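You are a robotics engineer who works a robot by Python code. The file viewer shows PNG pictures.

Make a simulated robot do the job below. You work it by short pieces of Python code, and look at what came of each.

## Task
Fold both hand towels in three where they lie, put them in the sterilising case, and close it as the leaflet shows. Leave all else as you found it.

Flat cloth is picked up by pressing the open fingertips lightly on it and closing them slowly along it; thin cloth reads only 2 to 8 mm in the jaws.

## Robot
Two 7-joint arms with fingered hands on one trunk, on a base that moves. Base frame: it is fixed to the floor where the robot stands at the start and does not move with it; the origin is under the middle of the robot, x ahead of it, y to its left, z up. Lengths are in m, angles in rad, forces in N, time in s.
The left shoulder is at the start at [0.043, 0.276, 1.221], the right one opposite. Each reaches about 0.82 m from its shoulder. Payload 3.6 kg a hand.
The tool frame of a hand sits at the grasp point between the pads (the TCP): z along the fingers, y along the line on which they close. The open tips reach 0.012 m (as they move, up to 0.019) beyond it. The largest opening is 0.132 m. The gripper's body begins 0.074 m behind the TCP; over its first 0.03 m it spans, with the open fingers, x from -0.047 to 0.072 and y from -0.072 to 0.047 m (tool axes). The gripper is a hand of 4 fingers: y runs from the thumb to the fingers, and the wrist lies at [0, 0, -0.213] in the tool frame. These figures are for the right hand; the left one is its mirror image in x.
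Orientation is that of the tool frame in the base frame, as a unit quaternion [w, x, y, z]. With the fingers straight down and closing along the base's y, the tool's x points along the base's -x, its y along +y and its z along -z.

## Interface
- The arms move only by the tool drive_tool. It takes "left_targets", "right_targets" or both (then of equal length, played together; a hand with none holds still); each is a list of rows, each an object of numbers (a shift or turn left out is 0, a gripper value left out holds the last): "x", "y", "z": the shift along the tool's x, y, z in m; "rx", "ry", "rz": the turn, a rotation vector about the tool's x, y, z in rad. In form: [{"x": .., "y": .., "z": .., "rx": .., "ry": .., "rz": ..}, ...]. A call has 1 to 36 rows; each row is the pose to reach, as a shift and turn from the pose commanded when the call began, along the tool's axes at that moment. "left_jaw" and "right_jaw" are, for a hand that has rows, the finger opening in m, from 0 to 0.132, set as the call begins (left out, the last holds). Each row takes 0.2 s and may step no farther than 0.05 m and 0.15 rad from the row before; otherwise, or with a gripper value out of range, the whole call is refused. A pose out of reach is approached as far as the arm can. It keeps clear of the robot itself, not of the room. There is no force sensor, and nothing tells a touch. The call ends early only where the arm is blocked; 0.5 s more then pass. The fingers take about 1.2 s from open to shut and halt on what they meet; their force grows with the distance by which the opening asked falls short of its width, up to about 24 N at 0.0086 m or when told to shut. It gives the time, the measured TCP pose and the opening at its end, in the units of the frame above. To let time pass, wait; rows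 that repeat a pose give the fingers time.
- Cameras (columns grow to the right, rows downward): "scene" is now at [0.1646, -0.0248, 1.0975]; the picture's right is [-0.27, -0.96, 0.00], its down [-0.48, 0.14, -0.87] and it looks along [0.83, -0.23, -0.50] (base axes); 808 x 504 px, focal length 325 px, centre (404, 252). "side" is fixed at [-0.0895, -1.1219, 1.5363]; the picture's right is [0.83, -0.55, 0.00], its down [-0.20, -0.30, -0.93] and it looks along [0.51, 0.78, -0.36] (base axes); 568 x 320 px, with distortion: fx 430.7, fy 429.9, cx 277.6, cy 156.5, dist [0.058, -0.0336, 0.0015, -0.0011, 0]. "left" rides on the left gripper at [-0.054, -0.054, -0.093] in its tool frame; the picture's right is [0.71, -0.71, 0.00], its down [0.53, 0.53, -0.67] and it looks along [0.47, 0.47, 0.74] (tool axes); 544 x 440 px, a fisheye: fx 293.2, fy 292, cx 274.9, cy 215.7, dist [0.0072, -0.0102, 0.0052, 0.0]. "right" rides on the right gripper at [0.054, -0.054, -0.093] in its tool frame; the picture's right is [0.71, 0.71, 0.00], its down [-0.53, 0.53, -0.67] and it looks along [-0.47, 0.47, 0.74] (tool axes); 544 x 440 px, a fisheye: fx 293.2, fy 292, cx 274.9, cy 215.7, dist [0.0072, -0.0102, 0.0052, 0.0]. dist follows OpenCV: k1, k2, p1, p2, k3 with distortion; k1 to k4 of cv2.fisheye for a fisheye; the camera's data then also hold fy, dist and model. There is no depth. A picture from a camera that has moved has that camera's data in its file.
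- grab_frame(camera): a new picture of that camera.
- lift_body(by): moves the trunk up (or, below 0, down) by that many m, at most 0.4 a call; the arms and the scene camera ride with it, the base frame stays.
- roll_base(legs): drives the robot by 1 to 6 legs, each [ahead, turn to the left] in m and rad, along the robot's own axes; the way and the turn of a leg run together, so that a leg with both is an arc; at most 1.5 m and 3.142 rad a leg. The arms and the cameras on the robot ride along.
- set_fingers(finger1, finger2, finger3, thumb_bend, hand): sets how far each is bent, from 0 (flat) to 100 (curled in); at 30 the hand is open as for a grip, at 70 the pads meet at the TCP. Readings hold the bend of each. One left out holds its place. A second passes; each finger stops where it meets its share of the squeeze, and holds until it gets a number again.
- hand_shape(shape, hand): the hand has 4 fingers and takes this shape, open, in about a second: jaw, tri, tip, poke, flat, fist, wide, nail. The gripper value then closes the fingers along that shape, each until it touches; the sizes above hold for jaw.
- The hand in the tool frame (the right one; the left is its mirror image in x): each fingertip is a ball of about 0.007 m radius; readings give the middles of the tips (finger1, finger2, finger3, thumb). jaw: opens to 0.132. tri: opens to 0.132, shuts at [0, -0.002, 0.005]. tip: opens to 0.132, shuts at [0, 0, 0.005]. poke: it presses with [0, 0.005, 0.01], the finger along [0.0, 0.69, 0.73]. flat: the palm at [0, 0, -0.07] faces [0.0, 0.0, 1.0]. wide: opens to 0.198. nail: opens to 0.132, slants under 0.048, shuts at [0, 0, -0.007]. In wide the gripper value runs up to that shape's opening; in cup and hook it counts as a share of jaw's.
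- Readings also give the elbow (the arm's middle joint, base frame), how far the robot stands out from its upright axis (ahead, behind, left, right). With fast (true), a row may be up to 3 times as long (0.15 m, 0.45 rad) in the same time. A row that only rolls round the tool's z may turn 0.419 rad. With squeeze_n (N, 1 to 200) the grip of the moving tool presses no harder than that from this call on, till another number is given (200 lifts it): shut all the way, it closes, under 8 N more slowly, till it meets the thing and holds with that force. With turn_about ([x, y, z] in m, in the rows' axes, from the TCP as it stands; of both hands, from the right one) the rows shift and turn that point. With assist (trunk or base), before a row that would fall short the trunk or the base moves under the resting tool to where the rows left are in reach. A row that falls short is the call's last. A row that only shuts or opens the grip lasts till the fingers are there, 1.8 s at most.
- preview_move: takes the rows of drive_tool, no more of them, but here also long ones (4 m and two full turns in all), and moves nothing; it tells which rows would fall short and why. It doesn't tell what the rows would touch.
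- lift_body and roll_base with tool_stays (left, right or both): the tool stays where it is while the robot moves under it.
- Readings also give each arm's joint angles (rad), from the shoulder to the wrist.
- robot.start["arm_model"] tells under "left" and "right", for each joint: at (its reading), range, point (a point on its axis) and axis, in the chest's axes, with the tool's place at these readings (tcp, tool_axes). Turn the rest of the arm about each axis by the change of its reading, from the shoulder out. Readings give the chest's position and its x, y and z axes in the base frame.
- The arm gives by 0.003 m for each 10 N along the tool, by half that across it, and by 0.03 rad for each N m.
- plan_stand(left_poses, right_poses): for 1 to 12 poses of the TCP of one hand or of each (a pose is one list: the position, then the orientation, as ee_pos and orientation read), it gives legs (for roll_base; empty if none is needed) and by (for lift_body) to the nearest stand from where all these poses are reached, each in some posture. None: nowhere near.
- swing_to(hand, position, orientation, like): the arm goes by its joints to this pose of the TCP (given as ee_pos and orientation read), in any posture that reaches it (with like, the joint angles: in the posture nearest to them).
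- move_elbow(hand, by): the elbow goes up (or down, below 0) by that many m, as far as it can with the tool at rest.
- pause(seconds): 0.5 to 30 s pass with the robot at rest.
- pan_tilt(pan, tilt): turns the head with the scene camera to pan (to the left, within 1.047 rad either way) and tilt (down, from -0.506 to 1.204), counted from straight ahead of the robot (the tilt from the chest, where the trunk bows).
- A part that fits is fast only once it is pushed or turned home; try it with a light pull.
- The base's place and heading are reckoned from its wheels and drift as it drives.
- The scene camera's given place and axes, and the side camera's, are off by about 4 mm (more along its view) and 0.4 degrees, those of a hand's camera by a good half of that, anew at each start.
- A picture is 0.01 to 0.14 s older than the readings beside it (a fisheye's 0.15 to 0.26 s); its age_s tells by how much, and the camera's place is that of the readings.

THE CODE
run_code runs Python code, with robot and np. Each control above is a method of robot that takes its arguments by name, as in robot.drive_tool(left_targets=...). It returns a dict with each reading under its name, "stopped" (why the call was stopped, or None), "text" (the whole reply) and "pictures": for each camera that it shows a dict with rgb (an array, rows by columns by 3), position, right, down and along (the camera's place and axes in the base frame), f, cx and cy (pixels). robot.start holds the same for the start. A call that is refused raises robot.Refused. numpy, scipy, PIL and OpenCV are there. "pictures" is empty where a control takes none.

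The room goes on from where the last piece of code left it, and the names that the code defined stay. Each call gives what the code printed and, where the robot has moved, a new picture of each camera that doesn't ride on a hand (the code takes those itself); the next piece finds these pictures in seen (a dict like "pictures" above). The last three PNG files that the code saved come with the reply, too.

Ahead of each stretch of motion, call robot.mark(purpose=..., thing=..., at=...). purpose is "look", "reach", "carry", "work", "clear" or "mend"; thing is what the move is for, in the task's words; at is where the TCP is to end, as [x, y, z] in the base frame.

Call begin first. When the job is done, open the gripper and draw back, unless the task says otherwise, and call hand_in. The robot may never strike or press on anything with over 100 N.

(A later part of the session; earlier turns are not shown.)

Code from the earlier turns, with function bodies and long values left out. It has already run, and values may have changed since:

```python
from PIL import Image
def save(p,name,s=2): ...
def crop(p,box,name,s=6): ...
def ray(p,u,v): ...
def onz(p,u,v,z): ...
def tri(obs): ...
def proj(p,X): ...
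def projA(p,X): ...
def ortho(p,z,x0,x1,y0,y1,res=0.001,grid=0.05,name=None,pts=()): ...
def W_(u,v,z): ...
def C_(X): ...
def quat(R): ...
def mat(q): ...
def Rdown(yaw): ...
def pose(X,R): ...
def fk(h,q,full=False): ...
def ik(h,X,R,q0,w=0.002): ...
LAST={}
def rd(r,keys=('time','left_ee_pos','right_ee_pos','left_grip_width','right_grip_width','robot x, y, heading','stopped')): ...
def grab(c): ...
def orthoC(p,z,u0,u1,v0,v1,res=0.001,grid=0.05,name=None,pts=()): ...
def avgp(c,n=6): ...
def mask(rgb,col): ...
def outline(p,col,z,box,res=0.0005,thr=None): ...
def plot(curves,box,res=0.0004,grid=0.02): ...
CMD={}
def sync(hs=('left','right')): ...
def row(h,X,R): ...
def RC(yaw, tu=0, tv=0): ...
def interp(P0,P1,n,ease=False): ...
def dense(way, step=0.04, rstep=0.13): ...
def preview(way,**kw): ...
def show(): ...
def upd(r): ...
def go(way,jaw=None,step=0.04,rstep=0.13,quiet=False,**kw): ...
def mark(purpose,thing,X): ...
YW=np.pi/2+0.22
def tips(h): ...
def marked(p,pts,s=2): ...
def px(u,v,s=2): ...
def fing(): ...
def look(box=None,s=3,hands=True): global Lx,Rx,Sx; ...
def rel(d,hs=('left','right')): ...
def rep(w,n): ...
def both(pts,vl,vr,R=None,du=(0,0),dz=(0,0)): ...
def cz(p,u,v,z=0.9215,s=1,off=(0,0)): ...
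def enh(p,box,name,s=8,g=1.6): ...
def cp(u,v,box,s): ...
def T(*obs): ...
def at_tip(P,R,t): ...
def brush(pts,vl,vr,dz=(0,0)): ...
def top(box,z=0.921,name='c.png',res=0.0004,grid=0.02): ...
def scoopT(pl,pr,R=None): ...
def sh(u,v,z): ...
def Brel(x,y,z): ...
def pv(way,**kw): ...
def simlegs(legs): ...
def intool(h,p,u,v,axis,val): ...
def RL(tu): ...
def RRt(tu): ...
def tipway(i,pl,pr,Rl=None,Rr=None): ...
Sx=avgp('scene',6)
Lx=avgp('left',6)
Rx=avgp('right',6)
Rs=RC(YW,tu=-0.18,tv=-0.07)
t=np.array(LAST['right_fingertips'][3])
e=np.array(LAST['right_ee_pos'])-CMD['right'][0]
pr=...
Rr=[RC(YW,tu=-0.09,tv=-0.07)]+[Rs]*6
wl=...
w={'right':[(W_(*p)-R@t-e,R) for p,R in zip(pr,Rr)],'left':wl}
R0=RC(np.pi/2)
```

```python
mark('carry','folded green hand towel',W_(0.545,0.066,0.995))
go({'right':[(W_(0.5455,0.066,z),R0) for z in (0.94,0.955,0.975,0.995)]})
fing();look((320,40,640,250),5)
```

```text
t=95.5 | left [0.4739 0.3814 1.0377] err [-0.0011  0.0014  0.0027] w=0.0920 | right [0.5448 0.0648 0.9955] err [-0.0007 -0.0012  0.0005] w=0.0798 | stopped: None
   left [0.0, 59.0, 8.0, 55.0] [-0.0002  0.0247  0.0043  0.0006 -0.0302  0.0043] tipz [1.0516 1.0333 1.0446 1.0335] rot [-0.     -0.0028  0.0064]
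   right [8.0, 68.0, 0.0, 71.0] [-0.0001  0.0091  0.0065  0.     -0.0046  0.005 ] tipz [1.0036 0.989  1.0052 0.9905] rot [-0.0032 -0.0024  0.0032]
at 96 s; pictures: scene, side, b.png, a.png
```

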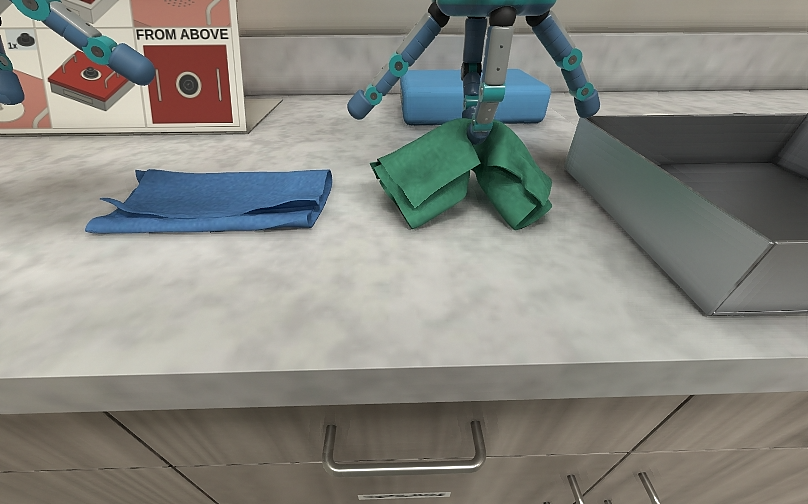

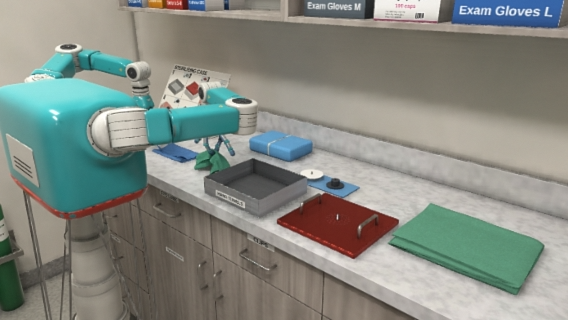

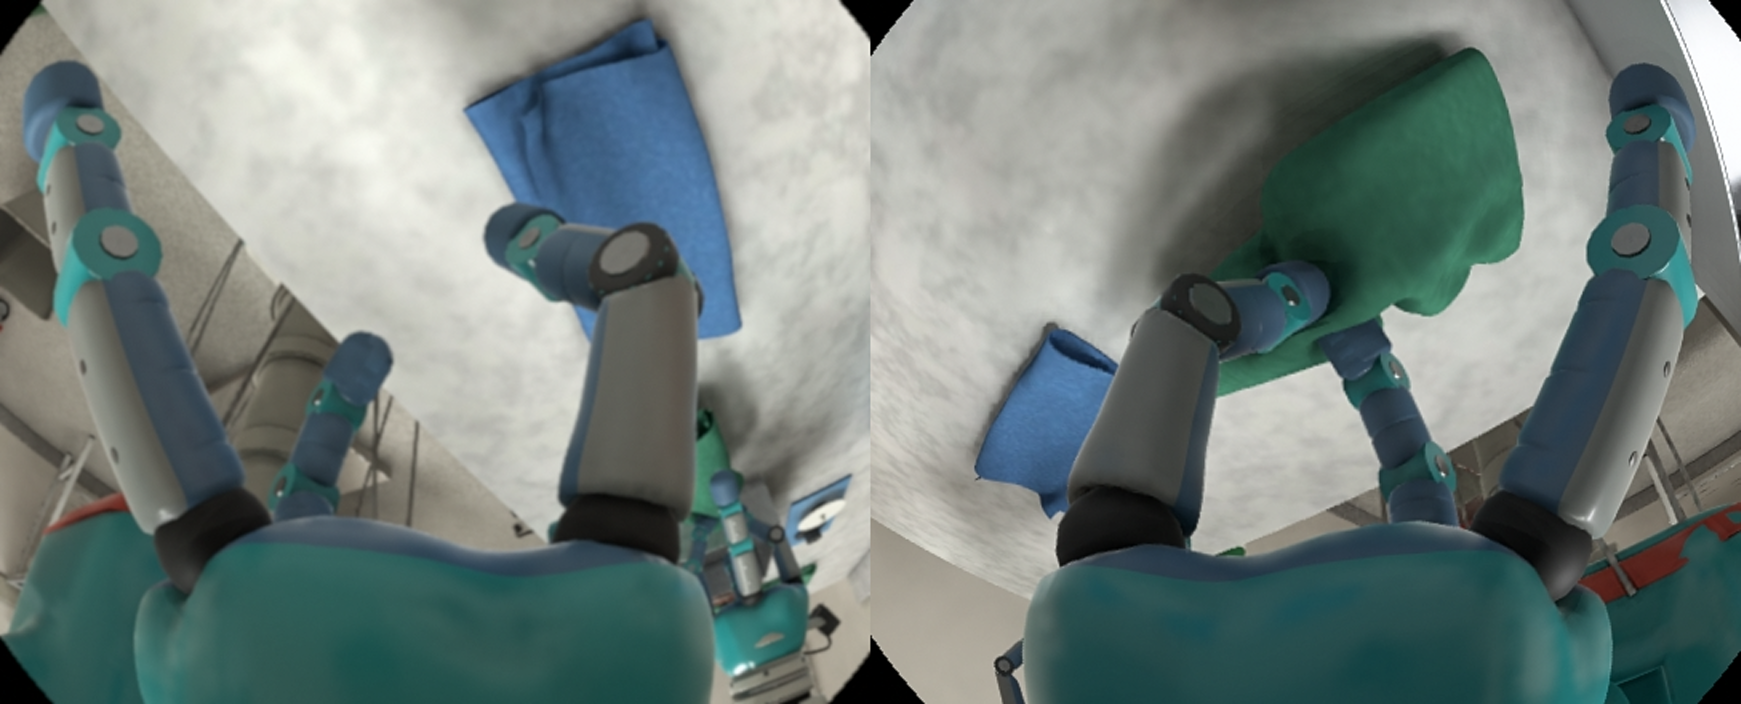

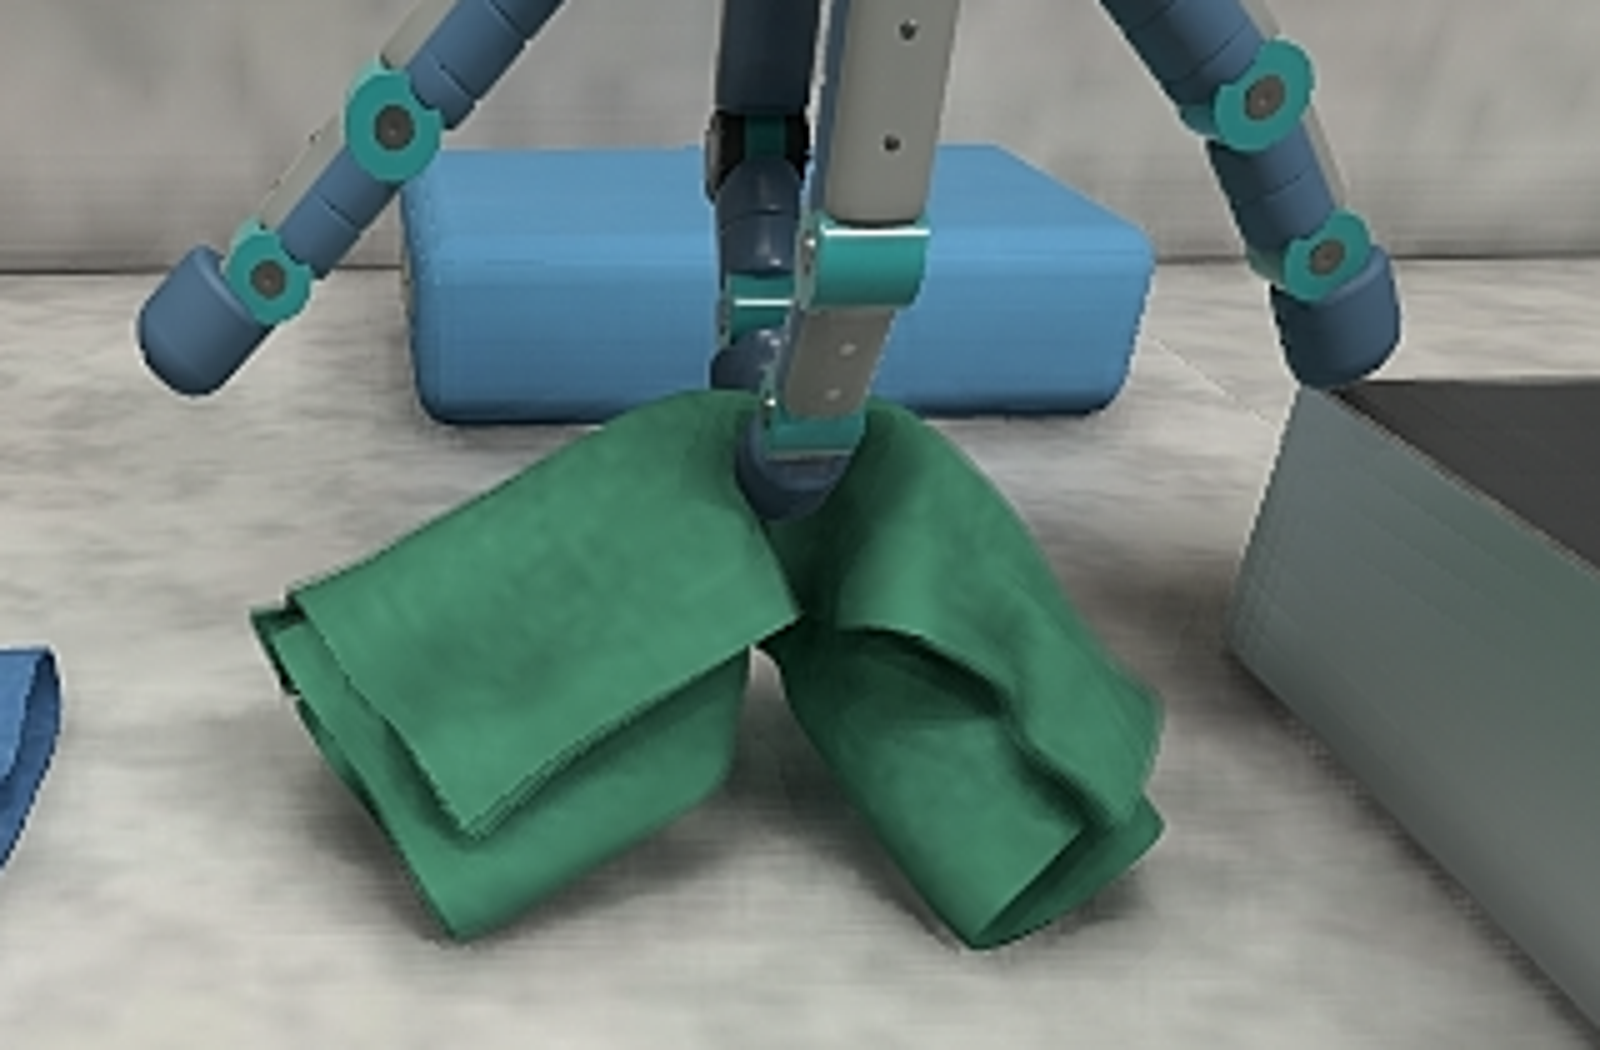

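```python
mark('mend','folded green hand towel: lay it flat again for a two-handed grip',W_(0.545,0.076,0.937))
go({'right':[(W_(0.5455,v,z),R0) for v,z in ((0.070,0.988),(0.074,0.978),(0.076,0.965),(0.076,0.951),(0.076,0.938))]})
fing();look((320,80,640,250),5)
```

```text
t=97.2 | left [0.4737 0.3814 1.0377] err [-0.0013  0.0014  0.0027] w=0.0920 | right [0.5443 0.0765 0.9394] err [-0.0012  0.0005  0.0014] w=0.0798 | stopped: None
   left [0.0, 59.0, 8.0, 55.0] [-0.0002  0.0247  0.0043  0.0006 -0.0302  0.0043] tipz [1.0516 1.0333 1.0446 1.0335] rot [-0.     -0.0028  0.0064]
   right [8.0, 68.0, 0.0, 71.0] [-0.0001  0.0091  0.0065  0.     -0.0046  0.005 ] tipz [0.9475 0.9329 0.9491 0.9344] rot [-0.0032 -0.0024  0.0032]
at 97 s; pictures: scene, side, b.png, a.png
```

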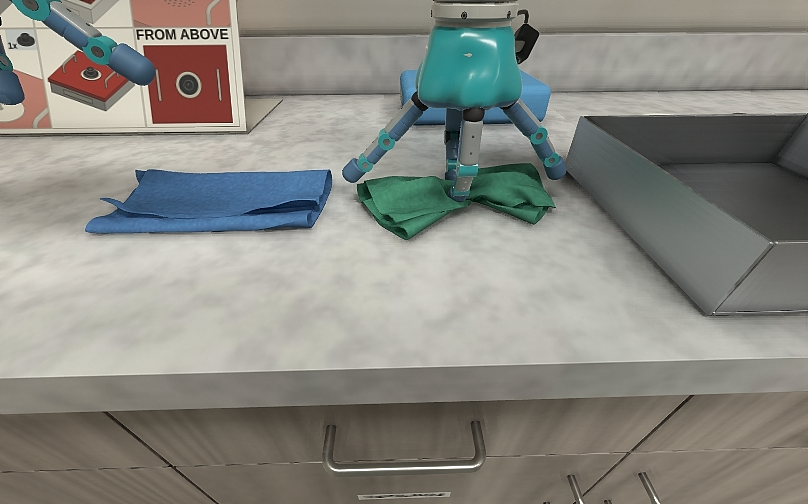

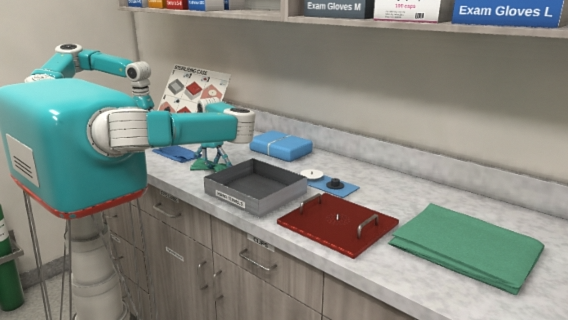

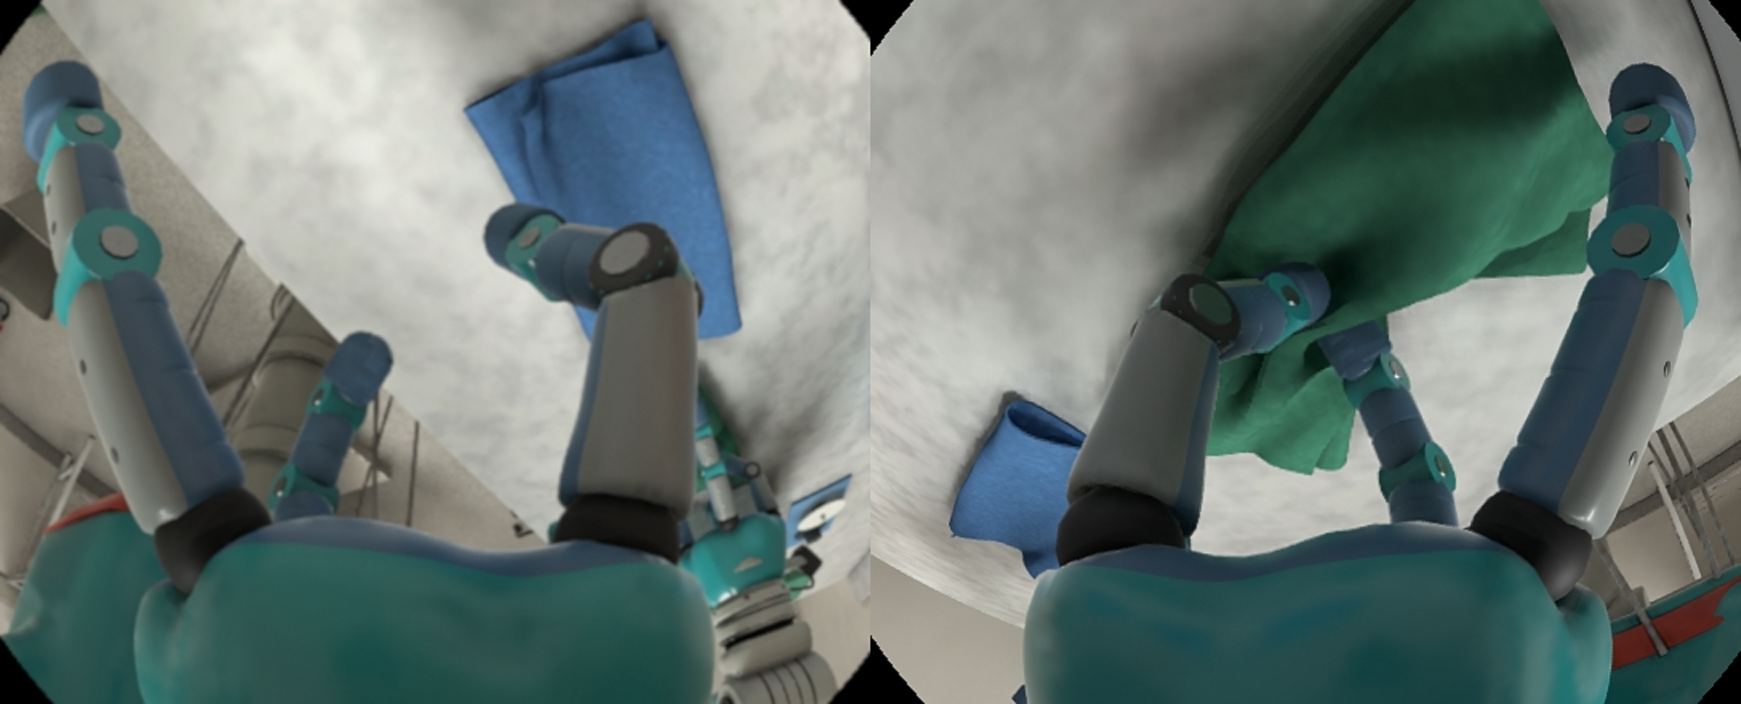

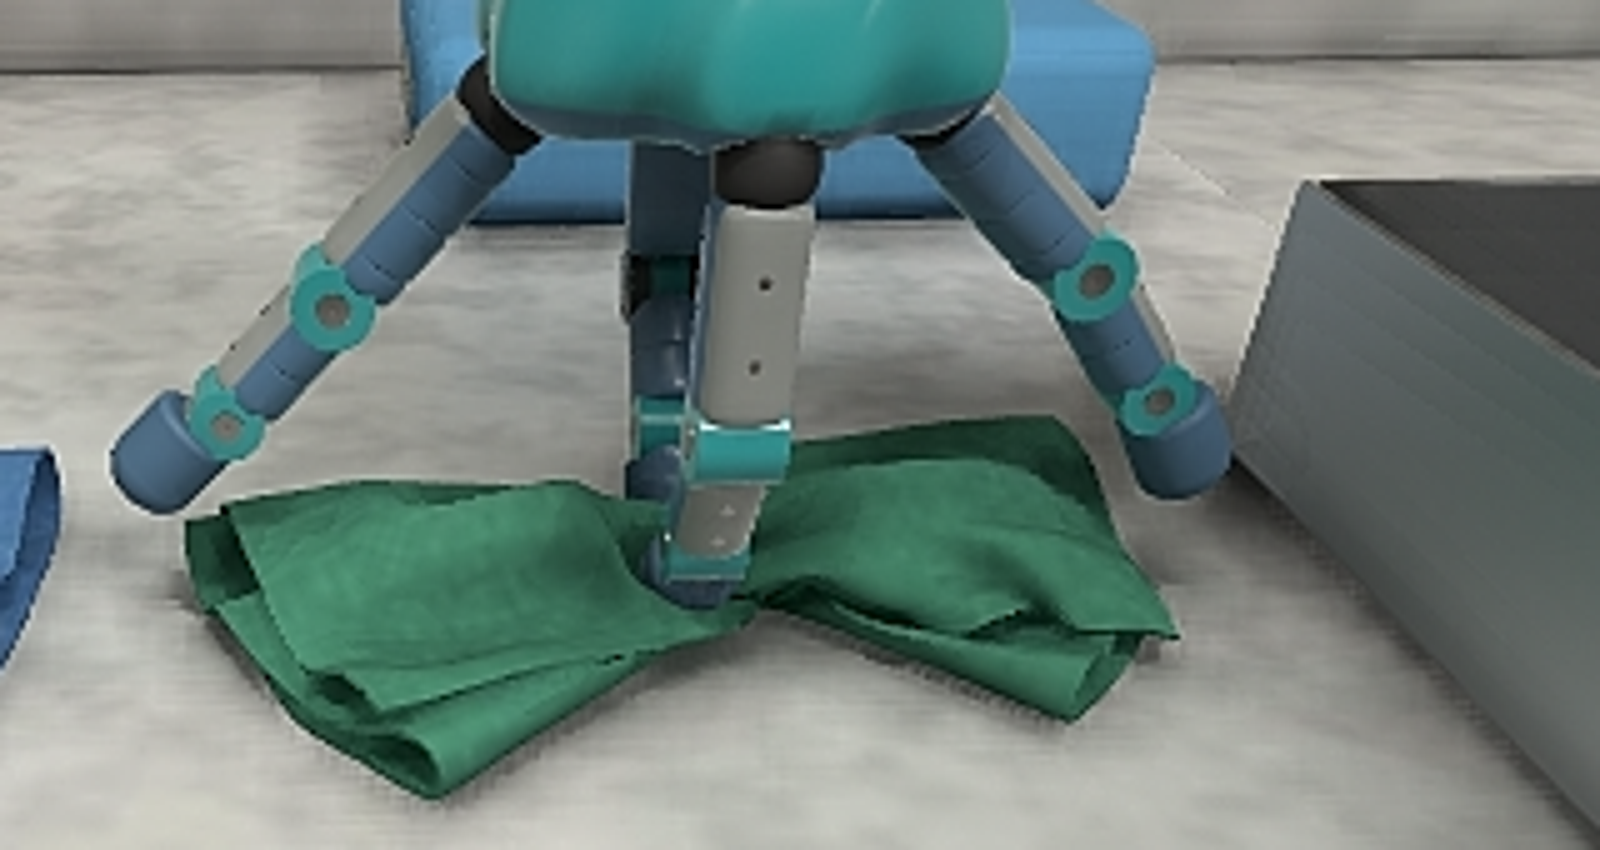

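```python
import inspect
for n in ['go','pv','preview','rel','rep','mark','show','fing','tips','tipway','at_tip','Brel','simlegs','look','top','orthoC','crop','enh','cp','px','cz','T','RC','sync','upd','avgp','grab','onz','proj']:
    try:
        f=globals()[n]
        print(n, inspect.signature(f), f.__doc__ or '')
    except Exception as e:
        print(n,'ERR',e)
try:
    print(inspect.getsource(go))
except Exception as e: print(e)
show()
print(LAST.keys())
```

```text
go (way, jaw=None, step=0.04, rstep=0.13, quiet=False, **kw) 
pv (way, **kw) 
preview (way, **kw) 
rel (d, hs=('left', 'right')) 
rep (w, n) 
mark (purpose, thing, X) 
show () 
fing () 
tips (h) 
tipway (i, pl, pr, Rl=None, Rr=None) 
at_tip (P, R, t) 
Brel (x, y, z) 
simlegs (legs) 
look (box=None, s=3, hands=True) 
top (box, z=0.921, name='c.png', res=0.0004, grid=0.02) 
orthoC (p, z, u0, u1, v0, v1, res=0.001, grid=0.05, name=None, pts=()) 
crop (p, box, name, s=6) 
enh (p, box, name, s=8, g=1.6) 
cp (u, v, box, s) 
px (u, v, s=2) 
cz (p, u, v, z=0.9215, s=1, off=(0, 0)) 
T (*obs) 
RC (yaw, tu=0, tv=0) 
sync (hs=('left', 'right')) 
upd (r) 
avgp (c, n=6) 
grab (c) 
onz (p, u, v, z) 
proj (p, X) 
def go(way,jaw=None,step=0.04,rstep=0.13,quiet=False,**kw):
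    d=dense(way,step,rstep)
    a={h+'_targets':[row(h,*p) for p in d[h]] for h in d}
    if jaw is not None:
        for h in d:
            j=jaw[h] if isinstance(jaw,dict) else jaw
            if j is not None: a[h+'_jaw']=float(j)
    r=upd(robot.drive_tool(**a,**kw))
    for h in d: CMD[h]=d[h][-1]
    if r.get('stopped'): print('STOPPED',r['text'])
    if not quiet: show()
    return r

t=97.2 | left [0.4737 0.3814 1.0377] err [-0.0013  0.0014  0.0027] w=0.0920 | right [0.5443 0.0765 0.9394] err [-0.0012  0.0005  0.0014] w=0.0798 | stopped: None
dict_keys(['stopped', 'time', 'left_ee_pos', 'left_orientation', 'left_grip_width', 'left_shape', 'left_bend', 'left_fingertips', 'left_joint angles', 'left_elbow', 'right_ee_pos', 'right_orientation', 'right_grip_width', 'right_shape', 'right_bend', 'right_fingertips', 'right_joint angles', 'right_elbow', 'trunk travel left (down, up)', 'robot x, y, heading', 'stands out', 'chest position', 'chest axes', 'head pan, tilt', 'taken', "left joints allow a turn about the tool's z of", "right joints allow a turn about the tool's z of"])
at 97 s; pictures: none, as the robot has not moved
```

```python
look((200,150,700,450),3)
```

```text
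at 97 s; pictures: b.png, a.png
```

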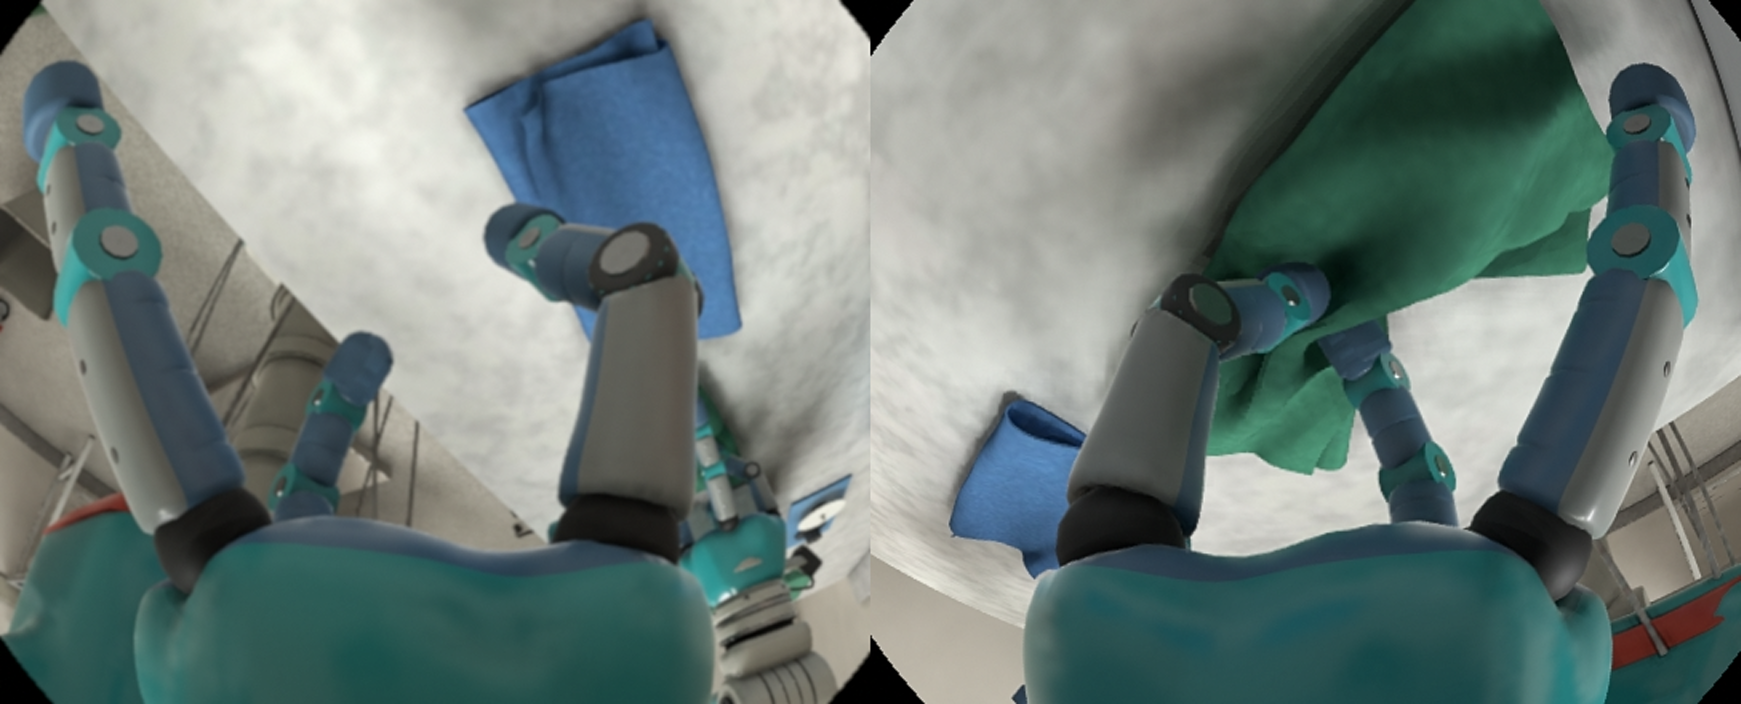

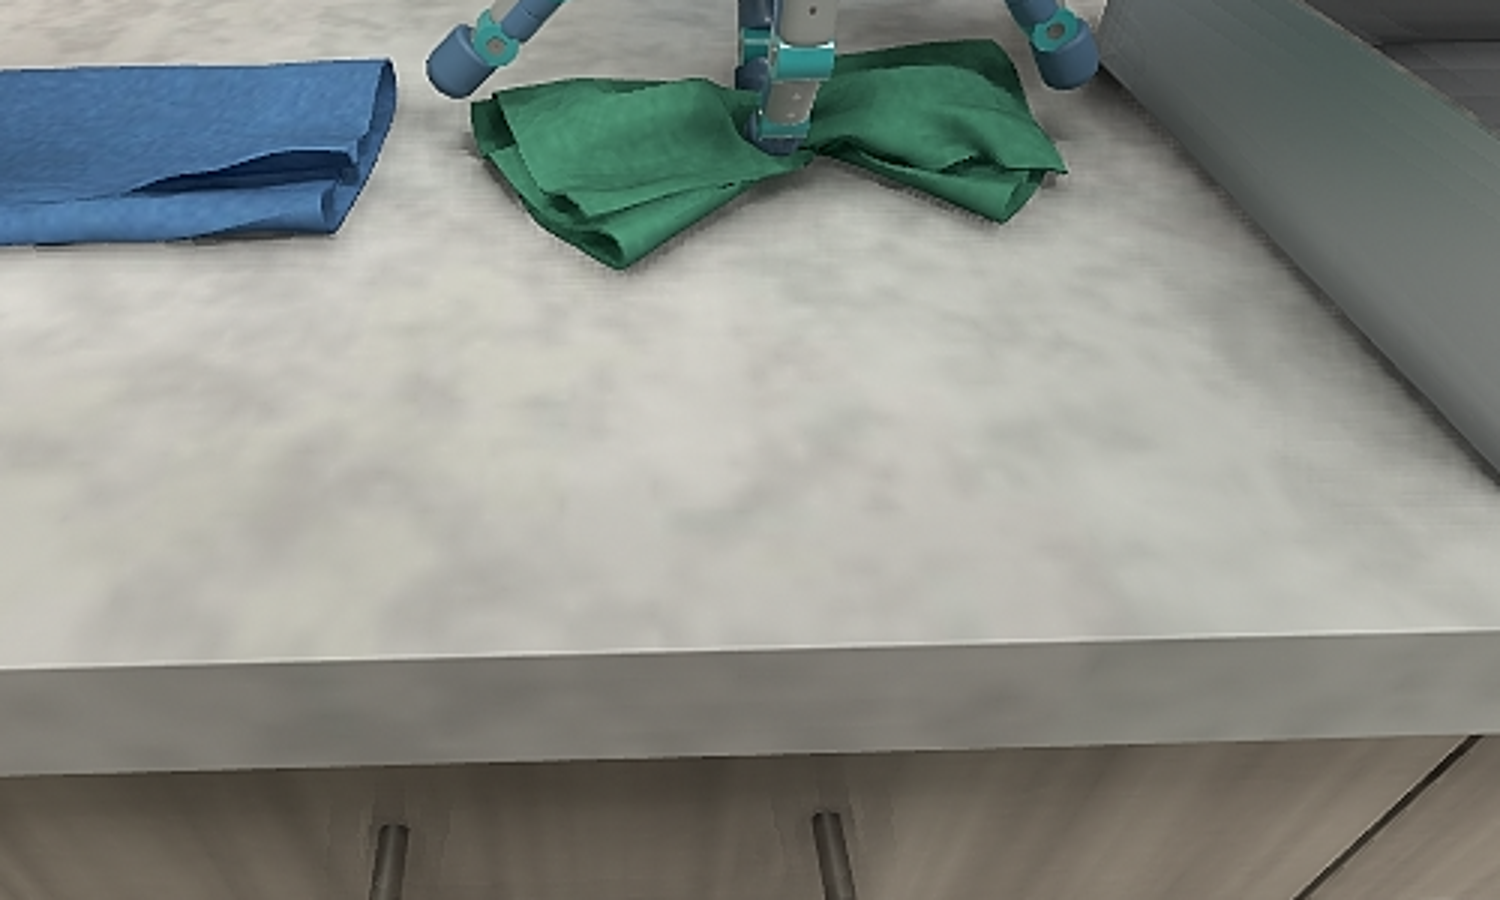

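```python
orthoC(Sx,0.924,0.42,0.70,-0.08,0.42,res=0.0004,grid=0.02,name='c.png',pts=[C_(t) for t in tips('right')])
crop(Sx,(330,140,590,260),'a.png',6)
fing()
print(np.array([C_(t) for t in tips('right')]))
print(np.array([C_(t) for t in tips('left')]))
SD=grab('side'); crop(SD,(180,60,420,240),'b.png',6)
```

```text
left [0.0, 59.0, 8.0, 55.0] [-0.0002  0.0247  0.0043  0.0006 -0.0302  0.0043] tipz [1.0516 1.0333 1.0446 1.0335] rot [-0.     -0.0028  0.0064]
   right [8.0, 68.0, 0.0, 71.0] [-0.0001  0.0091  0.0065  0.     -0.0046  0.005 ] tipz [0.9475 0.9329 0.9491 0.9344] rot [-0.0032 -0.0024  0.0032]
[[ 0.544  -0.0175  0.9475]
 [ 0.5352  0.0765  0.9329]
 [ 0.5438  0.1733  0.9491]
 [ 0.5489  0.0765  0.9344]]
[[0.4501 0.4796 1.0516]
 [0.4496 0.3761 1.0333]
 [0.4944 0.2905 1.0446]
 [0.5033 0.3876 1.0335]]
at 97 s; pictures: c.png, a.png, b.png
```

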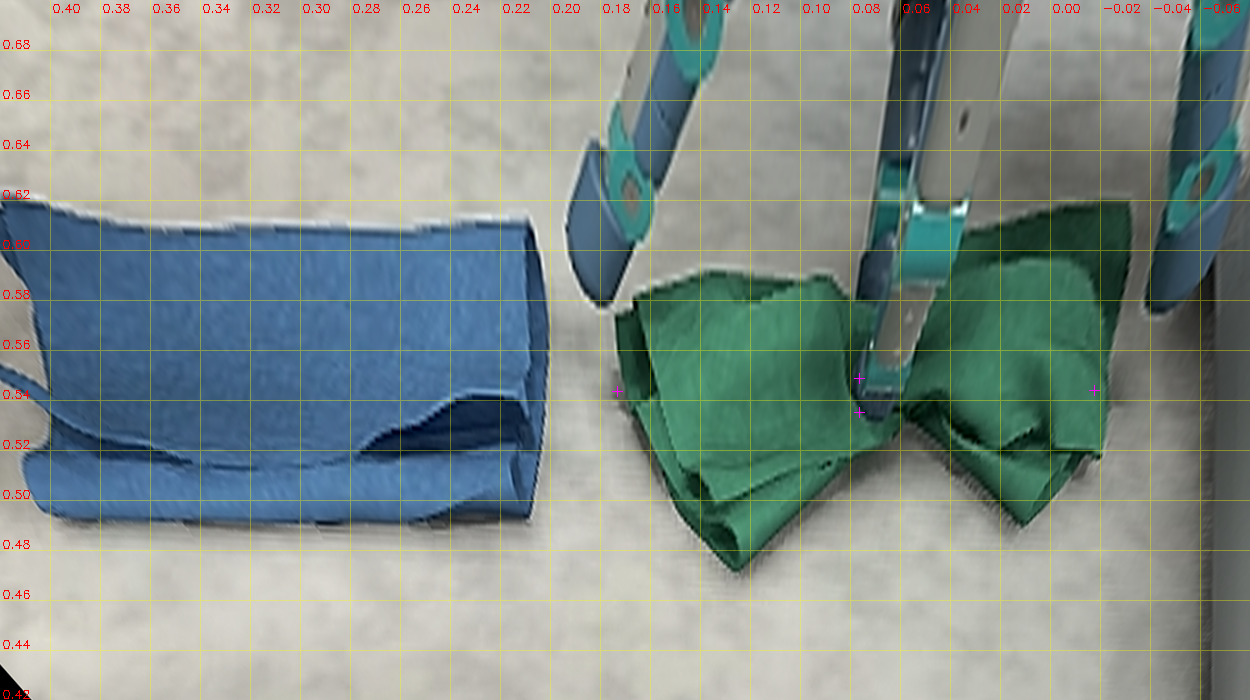

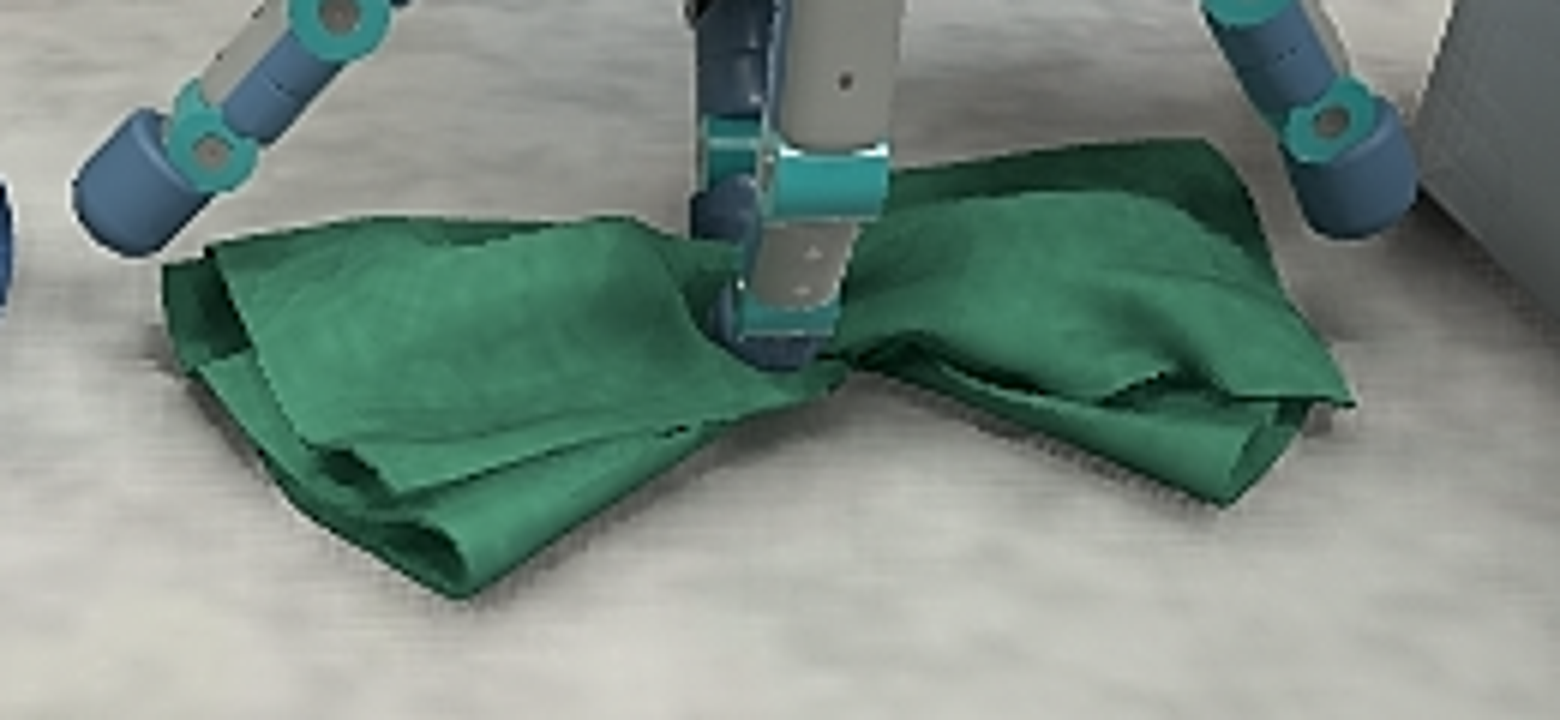

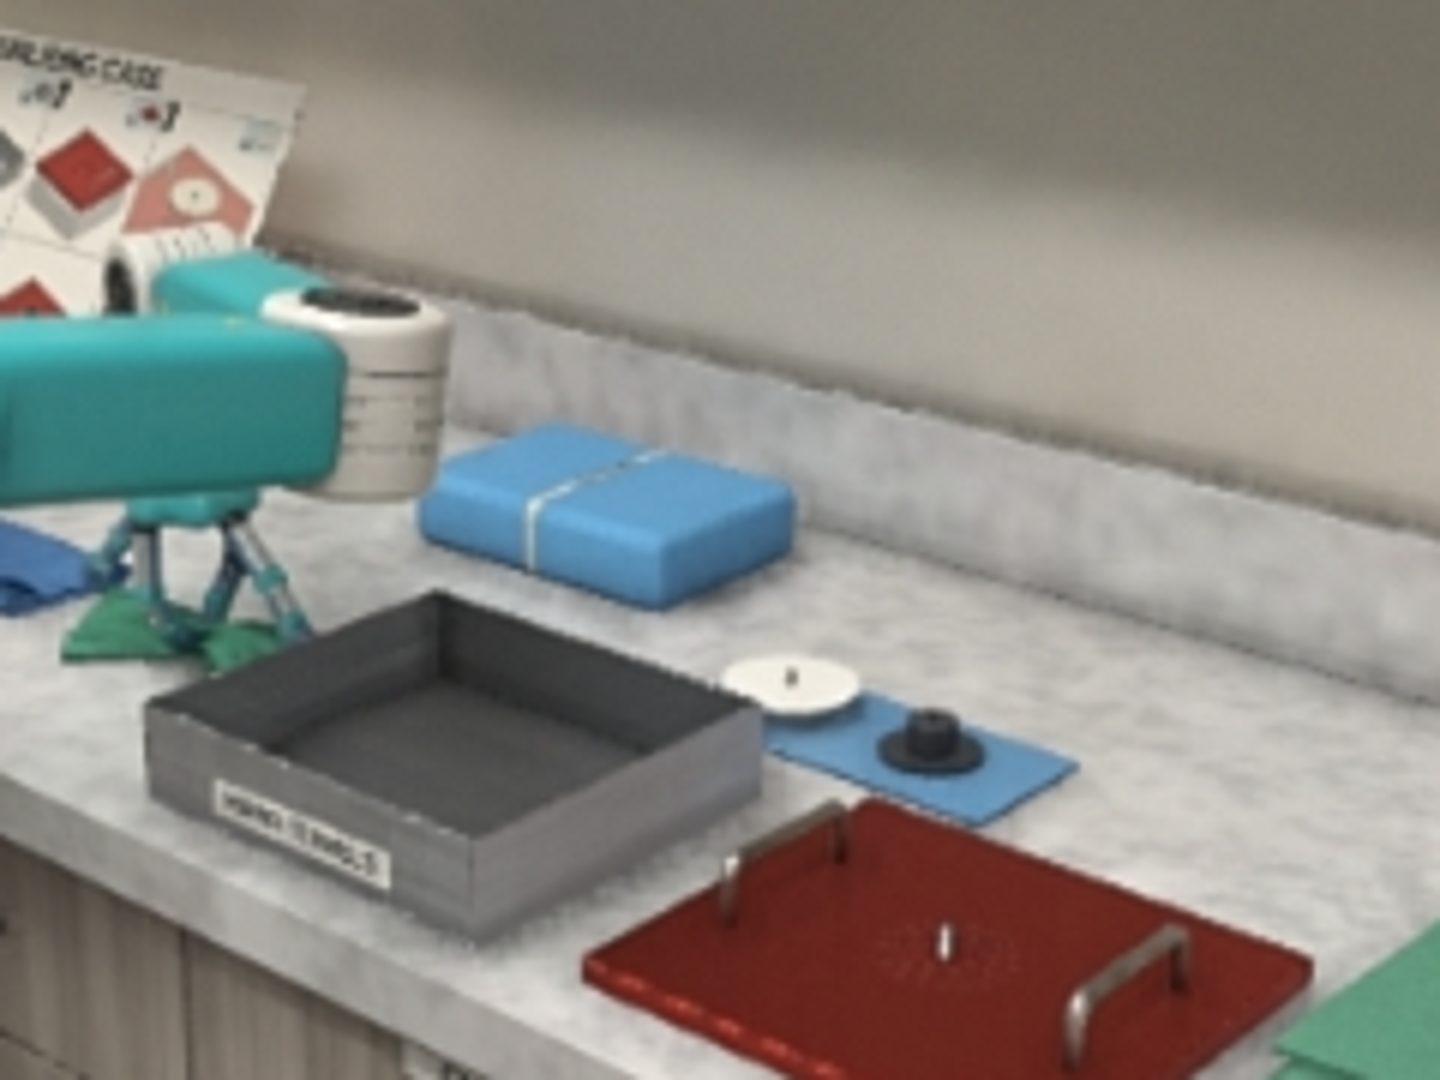

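```python
X=W_(0.545,0.076,0.9325)
mark('mend','green hand towel',X)
go({'right':[(X,R0)]})
fing()
upd(robot.set_fingers(finger2=55,thumb_bend=55,hand='right'))
show();fing()
look((330,140,590,260),6)
```

```text
t=97.7 | left [0.4733 0.3815 1.0379] err [-0.0017  0.0015  0.0029] w=0.0920 | right [0.5447 0.0749 0.9344] err [-0.0003 -0.0011  0.0019] w=0.0798 | stopped: None
   left [0.0, 59.0, 8.0, 55.0] [-0.0002  0.0247  0.0043  0.0006 -0.0302  0.0043] tipz [1.0519 1.0335 1.0447 1.0337] rot [ 0.0013 -0.0043  0.0064]
   right [8.0, 68.0, 0.0, 71.0] [-0.0001  0.0091  0.0065 -0.0011 -0.0048  0.0037] tipz [0.9424 0.9278 0.9441 0.9307] rot [-0.0027 -0.0096  0.0016]
t=99.0 | left [0.4735 0.3815 1.0378] err [-0.0015  0.0015  0.0028] w=0.0920 | right [0.5425 0.0758 0.9346] err [-0.0025 -0.0002  0.0021] w=0.0843 | stopped: None
   left [0.0, 59.0, 8.0, 55.0] [-0.0002  0.0247  0.0043  0.0006 -0.0302  0.0043] tipz [1.0518 1.0334 1.0446 1.0336] rot [ 0.0013 -0.0043  0.0064]
   right [8.0, 59.0, 0.0, 56.0] [ 0.0003  0.025   0.0041  0.0005 -0.0294  0.0038] tipz [0.9426 0.9303 0.9443 0.9311] rot [-0.0027 -0.0096  0.0016]
at 99 s; pictures: scene, side, b.png, a.png
```

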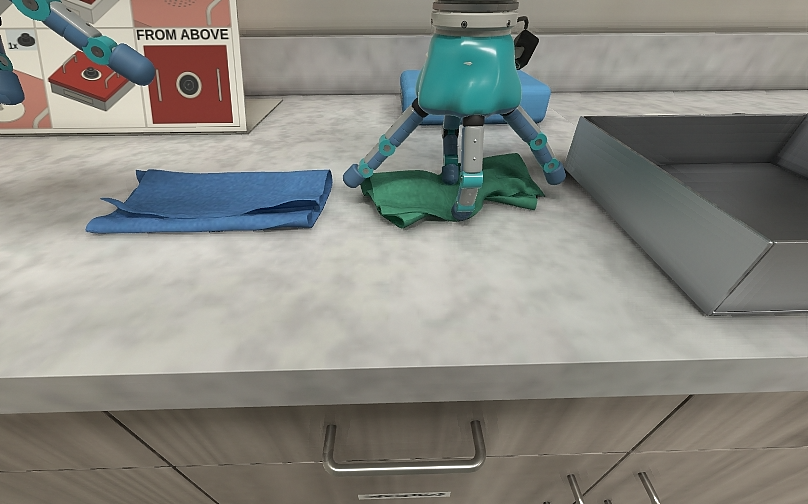

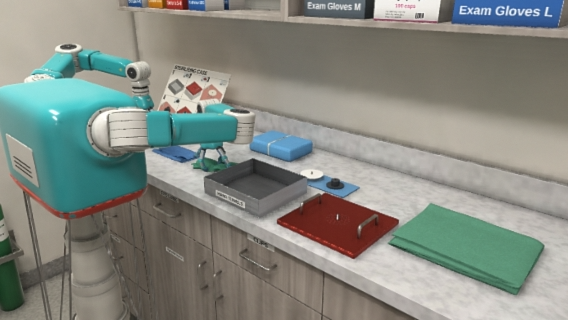

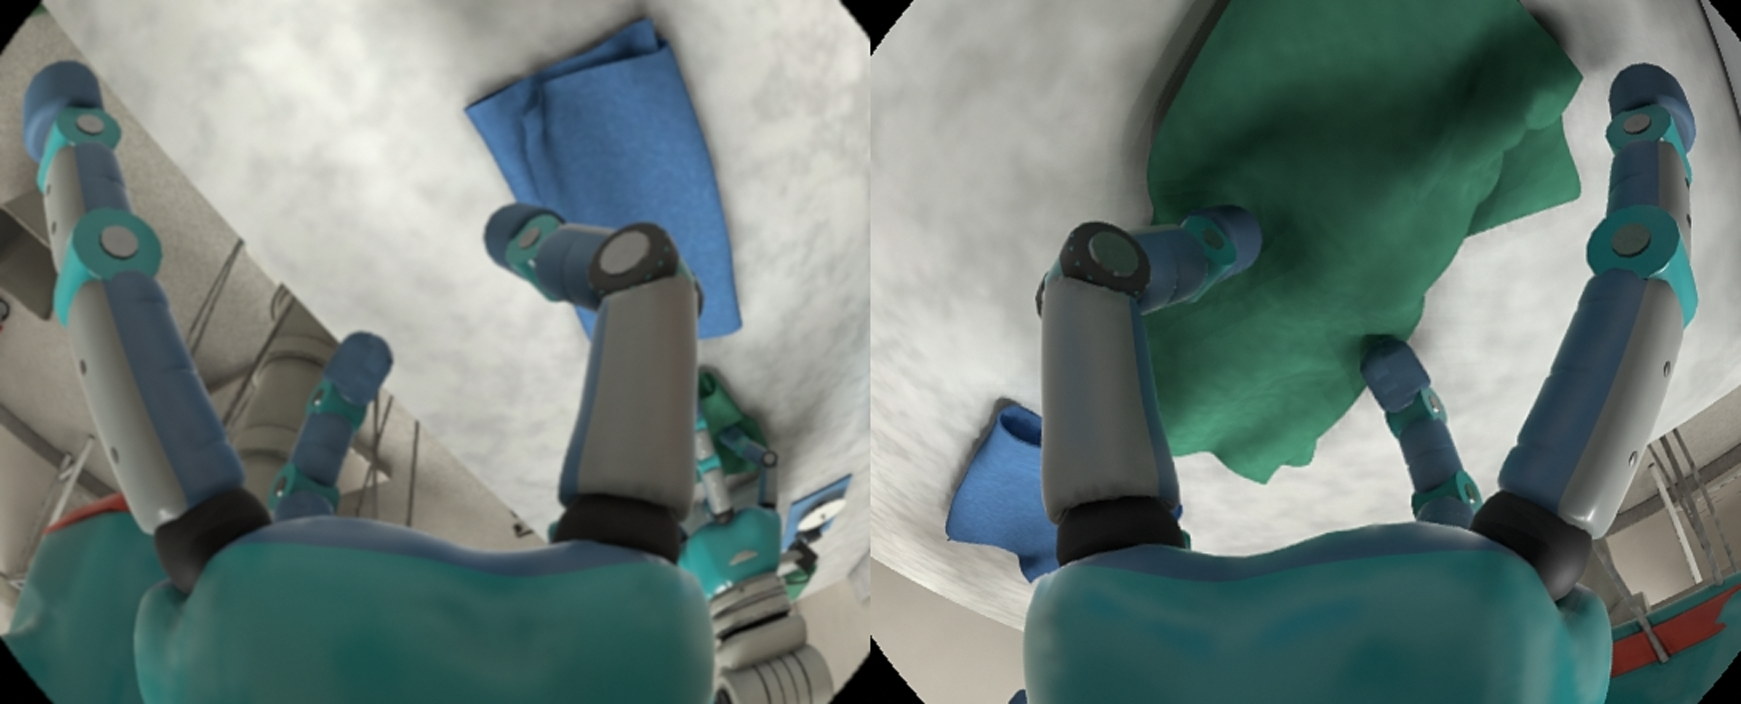

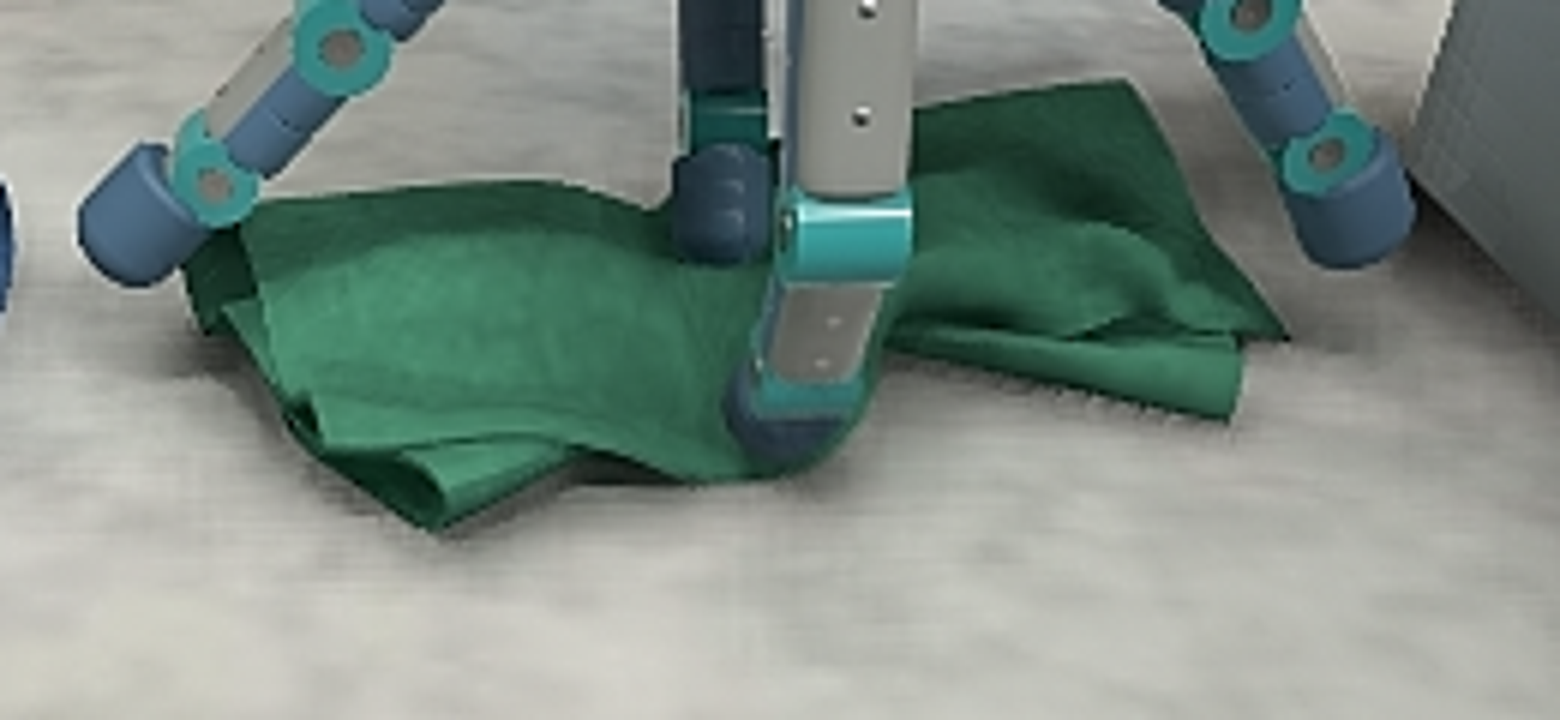

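```python
orthoC(Sx,0.924,0.44,0.70,-0.08,0.24,res=0.0003,grid=0.02,name='c.png',pts=[C_(t) for t in tips('right')])
Image.fromarray(orthoC(Rx,0.926,0.44,0.70,-0.08,0.24,res=0.0003,grid=0.02,pts=[C_(t) for t in tips('right')])).save('a.png')
enh(Lx,(400,190,544,340),'b.png',7,1.3)
print(LAST['right_bend'])
```

```text
[8.0, 59.0, 0.0, 56.0]
at 99 s; pictures: c.png, a.png, b.png
```

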